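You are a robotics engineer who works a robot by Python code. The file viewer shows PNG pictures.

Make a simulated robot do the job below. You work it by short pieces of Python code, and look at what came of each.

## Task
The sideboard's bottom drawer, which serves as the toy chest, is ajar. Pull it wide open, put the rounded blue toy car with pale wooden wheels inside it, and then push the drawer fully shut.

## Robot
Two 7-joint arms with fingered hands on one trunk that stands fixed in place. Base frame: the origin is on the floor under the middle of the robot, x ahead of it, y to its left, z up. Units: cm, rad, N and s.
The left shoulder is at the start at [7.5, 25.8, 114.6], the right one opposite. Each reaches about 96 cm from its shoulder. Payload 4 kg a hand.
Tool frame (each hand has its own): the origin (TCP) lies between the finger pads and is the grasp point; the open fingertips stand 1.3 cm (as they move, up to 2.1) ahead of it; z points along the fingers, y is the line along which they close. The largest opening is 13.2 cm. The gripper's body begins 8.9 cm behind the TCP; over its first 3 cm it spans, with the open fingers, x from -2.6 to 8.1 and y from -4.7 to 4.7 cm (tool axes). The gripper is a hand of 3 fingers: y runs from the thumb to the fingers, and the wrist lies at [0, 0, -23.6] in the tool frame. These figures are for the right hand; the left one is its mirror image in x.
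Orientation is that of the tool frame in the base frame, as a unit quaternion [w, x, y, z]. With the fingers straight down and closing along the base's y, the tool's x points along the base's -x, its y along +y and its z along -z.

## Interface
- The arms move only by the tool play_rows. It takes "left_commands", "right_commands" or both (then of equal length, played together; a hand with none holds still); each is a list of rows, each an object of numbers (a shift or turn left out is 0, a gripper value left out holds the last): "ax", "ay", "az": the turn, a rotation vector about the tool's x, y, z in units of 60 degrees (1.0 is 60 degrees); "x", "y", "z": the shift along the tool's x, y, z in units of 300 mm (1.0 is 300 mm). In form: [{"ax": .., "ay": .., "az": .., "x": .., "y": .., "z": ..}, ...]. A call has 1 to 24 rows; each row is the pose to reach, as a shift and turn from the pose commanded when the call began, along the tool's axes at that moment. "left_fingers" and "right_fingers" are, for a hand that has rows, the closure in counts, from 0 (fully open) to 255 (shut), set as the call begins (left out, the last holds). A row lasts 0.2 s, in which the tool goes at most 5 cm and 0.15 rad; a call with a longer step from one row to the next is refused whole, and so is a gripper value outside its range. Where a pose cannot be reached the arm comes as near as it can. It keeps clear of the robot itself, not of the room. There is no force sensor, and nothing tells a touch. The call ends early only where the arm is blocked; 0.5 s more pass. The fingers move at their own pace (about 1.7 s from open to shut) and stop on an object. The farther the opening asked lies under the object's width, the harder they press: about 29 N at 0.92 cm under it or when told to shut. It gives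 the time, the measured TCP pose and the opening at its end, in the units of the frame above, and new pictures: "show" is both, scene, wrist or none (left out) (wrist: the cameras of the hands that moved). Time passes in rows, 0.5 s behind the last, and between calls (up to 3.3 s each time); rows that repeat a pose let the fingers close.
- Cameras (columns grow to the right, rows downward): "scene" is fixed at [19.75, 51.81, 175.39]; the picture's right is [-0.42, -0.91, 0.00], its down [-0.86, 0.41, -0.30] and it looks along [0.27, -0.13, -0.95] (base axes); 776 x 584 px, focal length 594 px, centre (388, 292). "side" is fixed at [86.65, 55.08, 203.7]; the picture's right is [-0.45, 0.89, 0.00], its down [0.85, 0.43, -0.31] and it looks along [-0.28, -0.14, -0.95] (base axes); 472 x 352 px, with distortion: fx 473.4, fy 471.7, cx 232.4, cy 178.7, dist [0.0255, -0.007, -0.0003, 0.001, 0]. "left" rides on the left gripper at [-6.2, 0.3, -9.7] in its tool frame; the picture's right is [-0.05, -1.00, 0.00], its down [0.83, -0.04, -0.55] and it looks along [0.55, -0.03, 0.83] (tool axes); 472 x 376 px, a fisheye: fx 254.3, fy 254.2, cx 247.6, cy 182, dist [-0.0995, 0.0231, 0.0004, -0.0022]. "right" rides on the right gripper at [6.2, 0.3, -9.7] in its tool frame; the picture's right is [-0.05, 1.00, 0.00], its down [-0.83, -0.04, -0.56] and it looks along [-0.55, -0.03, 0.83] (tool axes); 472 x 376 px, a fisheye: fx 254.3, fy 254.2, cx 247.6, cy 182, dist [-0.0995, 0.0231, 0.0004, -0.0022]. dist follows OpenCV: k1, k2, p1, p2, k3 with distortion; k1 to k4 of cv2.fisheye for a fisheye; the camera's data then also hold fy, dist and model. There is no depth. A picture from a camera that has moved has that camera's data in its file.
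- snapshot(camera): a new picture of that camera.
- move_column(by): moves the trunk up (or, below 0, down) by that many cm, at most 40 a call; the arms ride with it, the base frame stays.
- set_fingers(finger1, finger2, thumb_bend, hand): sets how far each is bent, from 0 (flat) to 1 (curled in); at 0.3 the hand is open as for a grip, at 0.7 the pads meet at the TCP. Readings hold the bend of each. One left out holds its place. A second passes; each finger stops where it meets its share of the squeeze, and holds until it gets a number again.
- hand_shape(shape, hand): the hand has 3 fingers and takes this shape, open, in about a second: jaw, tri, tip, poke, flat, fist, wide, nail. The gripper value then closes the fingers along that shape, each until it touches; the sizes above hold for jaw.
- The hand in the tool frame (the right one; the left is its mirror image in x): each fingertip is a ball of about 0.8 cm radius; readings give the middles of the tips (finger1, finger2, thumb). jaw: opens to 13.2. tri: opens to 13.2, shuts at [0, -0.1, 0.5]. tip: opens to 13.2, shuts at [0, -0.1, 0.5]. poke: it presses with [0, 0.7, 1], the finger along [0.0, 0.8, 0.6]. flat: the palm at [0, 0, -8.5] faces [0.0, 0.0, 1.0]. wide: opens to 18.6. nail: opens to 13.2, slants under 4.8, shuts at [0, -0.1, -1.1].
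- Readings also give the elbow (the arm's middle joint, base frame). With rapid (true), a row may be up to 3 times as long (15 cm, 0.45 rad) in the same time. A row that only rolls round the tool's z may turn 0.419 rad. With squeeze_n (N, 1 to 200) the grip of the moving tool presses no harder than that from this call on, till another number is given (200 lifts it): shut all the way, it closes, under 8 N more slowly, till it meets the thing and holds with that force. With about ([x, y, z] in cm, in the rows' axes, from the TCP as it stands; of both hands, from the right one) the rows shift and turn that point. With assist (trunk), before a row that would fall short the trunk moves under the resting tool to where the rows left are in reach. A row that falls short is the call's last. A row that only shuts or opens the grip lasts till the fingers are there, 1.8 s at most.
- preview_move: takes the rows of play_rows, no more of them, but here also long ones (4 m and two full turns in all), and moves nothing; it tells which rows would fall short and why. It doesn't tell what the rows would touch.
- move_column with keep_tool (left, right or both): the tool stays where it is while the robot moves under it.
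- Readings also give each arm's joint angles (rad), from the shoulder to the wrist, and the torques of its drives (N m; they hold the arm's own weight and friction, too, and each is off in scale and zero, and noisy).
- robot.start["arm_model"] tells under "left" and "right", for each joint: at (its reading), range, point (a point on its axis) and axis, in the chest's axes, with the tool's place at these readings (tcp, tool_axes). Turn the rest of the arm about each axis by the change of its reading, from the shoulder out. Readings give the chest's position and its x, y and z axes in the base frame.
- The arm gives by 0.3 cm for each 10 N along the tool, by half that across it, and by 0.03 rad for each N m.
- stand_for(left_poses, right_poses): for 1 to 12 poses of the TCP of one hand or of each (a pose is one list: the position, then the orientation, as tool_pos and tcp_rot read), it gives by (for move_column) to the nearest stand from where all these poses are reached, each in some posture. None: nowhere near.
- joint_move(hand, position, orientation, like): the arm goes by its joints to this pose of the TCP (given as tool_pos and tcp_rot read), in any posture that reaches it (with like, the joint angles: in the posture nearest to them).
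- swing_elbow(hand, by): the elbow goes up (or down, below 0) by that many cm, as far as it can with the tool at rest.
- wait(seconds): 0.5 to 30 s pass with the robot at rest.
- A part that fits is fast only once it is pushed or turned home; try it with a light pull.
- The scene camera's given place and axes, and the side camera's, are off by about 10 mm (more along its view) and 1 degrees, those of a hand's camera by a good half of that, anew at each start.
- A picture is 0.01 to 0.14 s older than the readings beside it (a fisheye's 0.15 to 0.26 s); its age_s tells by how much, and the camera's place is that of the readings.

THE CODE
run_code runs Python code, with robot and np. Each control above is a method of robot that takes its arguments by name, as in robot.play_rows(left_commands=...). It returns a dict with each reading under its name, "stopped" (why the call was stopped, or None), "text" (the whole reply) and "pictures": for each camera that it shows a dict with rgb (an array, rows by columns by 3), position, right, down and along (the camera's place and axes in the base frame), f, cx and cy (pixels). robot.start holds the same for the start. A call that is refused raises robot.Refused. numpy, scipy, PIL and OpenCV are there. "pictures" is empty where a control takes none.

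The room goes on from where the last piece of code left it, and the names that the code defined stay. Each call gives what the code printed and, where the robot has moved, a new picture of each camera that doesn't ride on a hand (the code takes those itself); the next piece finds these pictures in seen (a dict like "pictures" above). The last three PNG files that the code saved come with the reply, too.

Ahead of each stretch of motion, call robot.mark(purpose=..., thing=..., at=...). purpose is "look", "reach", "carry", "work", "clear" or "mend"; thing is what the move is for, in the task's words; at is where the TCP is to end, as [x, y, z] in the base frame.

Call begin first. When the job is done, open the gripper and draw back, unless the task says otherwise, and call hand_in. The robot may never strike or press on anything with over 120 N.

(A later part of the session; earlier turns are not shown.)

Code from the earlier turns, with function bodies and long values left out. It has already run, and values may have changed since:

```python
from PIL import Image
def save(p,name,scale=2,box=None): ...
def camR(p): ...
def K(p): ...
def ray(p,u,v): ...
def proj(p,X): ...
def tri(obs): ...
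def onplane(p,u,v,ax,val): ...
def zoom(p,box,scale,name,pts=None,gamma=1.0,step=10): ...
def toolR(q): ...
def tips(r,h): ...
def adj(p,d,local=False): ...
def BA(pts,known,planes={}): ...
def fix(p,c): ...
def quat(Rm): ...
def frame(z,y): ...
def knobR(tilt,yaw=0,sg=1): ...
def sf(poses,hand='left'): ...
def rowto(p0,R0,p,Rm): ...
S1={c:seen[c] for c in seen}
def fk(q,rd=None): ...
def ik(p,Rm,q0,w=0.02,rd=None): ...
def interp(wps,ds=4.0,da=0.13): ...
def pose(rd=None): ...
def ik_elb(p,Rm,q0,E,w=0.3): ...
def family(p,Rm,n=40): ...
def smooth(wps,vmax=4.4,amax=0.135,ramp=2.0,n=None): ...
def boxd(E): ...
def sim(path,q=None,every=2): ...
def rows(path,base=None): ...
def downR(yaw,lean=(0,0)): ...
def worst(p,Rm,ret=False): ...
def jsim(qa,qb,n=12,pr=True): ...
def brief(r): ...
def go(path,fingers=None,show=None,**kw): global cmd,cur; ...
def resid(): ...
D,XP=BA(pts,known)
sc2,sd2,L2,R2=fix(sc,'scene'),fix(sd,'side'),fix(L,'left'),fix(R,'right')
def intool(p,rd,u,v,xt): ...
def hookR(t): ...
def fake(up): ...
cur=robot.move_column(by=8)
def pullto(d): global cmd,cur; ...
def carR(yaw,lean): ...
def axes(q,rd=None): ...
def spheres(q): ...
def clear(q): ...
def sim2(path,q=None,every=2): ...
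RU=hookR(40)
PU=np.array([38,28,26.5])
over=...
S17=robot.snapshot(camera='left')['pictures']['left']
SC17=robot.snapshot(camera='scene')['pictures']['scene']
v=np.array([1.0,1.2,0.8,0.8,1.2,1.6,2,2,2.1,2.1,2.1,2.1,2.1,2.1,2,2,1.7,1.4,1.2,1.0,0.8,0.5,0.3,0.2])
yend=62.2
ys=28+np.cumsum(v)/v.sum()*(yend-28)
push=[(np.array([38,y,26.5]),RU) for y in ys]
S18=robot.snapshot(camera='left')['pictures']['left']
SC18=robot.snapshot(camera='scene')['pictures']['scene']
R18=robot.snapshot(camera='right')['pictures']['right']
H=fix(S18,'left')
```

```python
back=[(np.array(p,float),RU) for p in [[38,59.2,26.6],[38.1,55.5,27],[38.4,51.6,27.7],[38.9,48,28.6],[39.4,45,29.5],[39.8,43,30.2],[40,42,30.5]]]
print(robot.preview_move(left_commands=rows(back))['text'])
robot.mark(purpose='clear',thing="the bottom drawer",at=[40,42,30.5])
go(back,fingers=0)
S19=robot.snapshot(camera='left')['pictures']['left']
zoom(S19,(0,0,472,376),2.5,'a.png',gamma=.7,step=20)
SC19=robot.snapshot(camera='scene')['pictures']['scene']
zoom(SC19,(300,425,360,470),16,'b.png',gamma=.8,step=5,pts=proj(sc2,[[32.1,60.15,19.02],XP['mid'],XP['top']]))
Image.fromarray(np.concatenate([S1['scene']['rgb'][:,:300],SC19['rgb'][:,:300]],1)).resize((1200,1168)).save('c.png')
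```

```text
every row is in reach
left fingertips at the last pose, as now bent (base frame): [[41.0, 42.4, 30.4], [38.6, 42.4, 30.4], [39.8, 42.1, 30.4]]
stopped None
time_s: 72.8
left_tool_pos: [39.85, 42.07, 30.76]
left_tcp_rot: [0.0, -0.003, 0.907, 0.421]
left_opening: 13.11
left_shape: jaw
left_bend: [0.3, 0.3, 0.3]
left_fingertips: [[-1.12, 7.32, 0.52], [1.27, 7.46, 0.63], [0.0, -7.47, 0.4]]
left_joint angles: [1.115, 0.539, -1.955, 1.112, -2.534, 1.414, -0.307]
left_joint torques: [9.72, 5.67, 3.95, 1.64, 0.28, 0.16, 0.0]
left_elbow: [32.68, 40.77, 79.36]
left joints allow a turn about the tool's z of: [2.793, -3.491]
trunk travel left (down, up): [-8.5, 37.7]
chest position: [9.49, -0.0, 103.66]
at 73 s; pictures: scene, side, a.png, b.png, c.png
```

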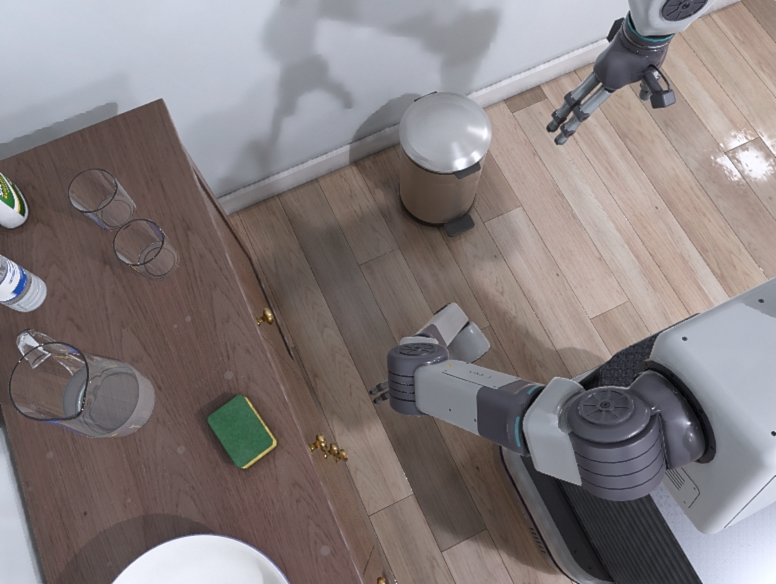

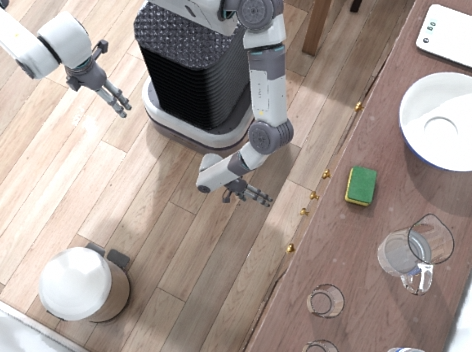

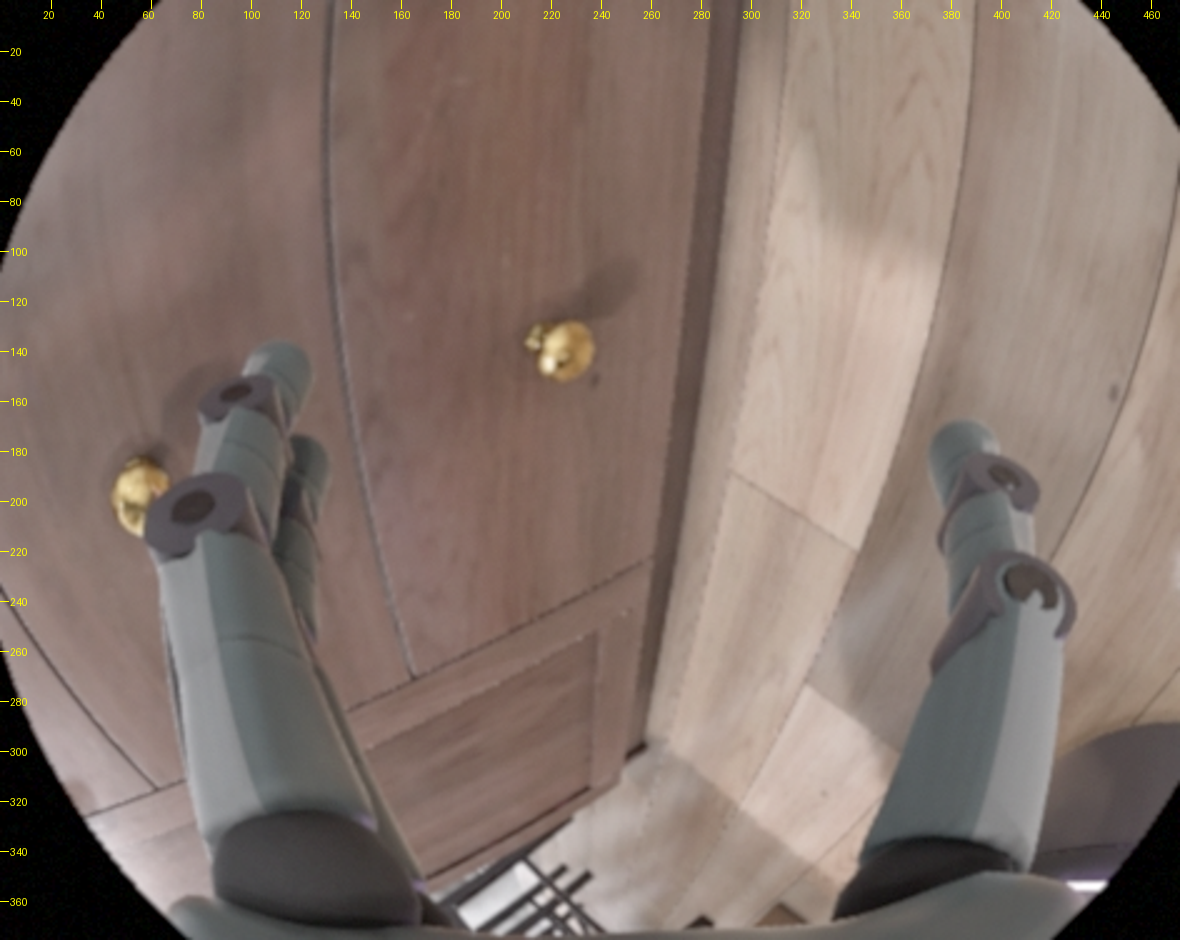

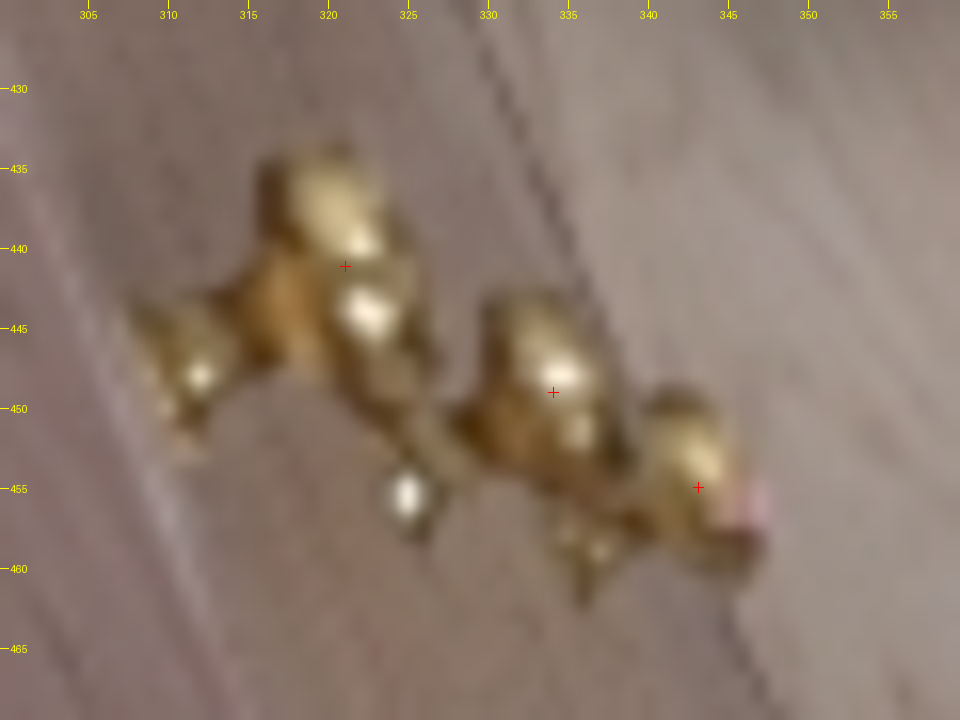

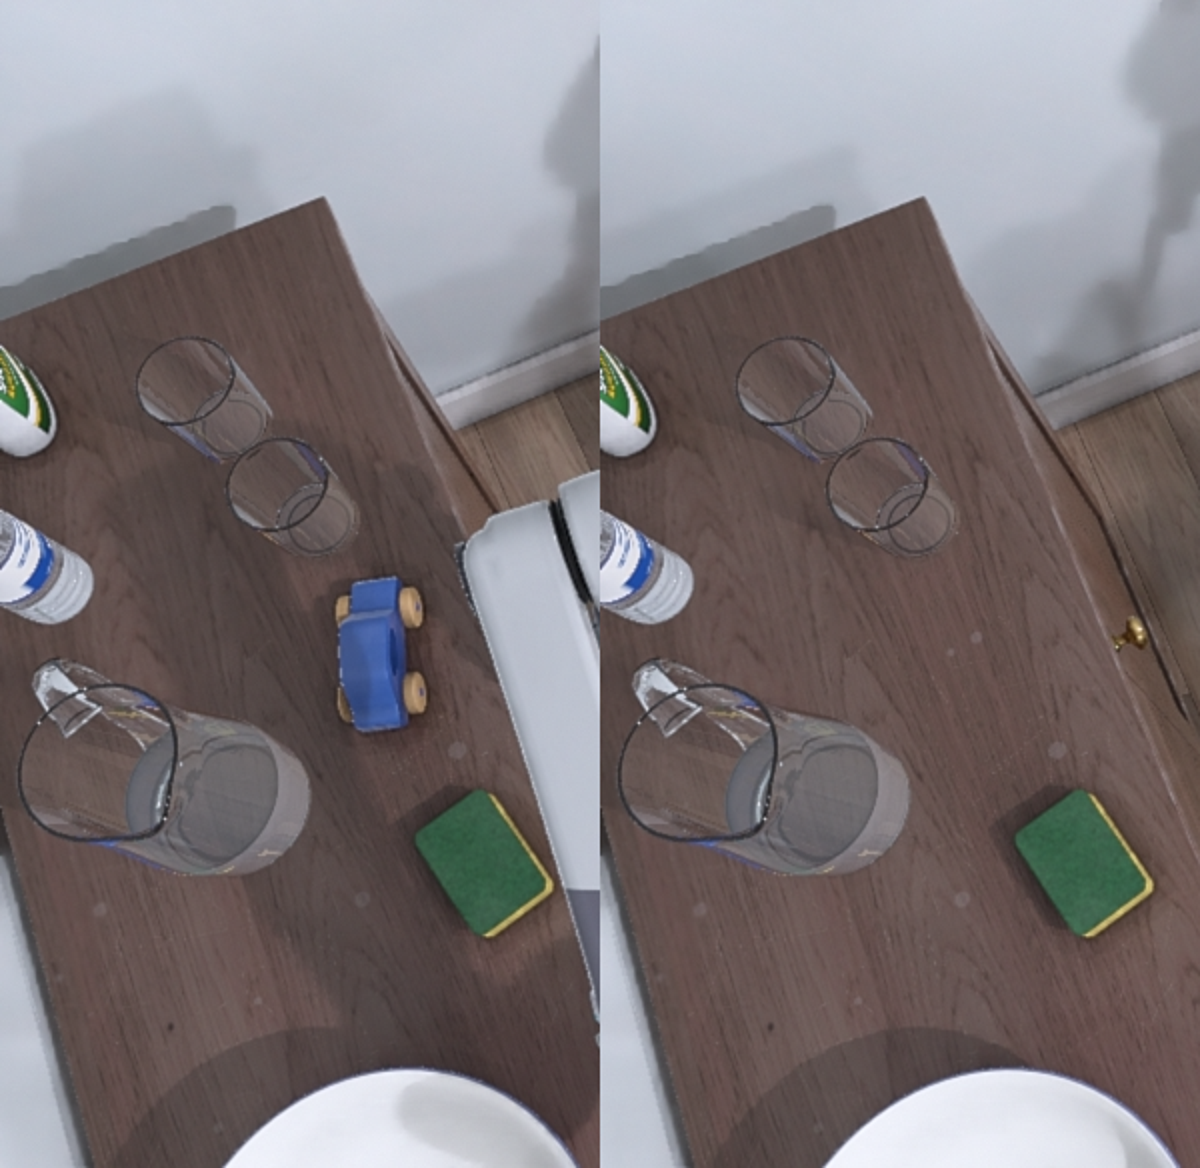

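Request:
hand_in()

```text
Handed in.
```

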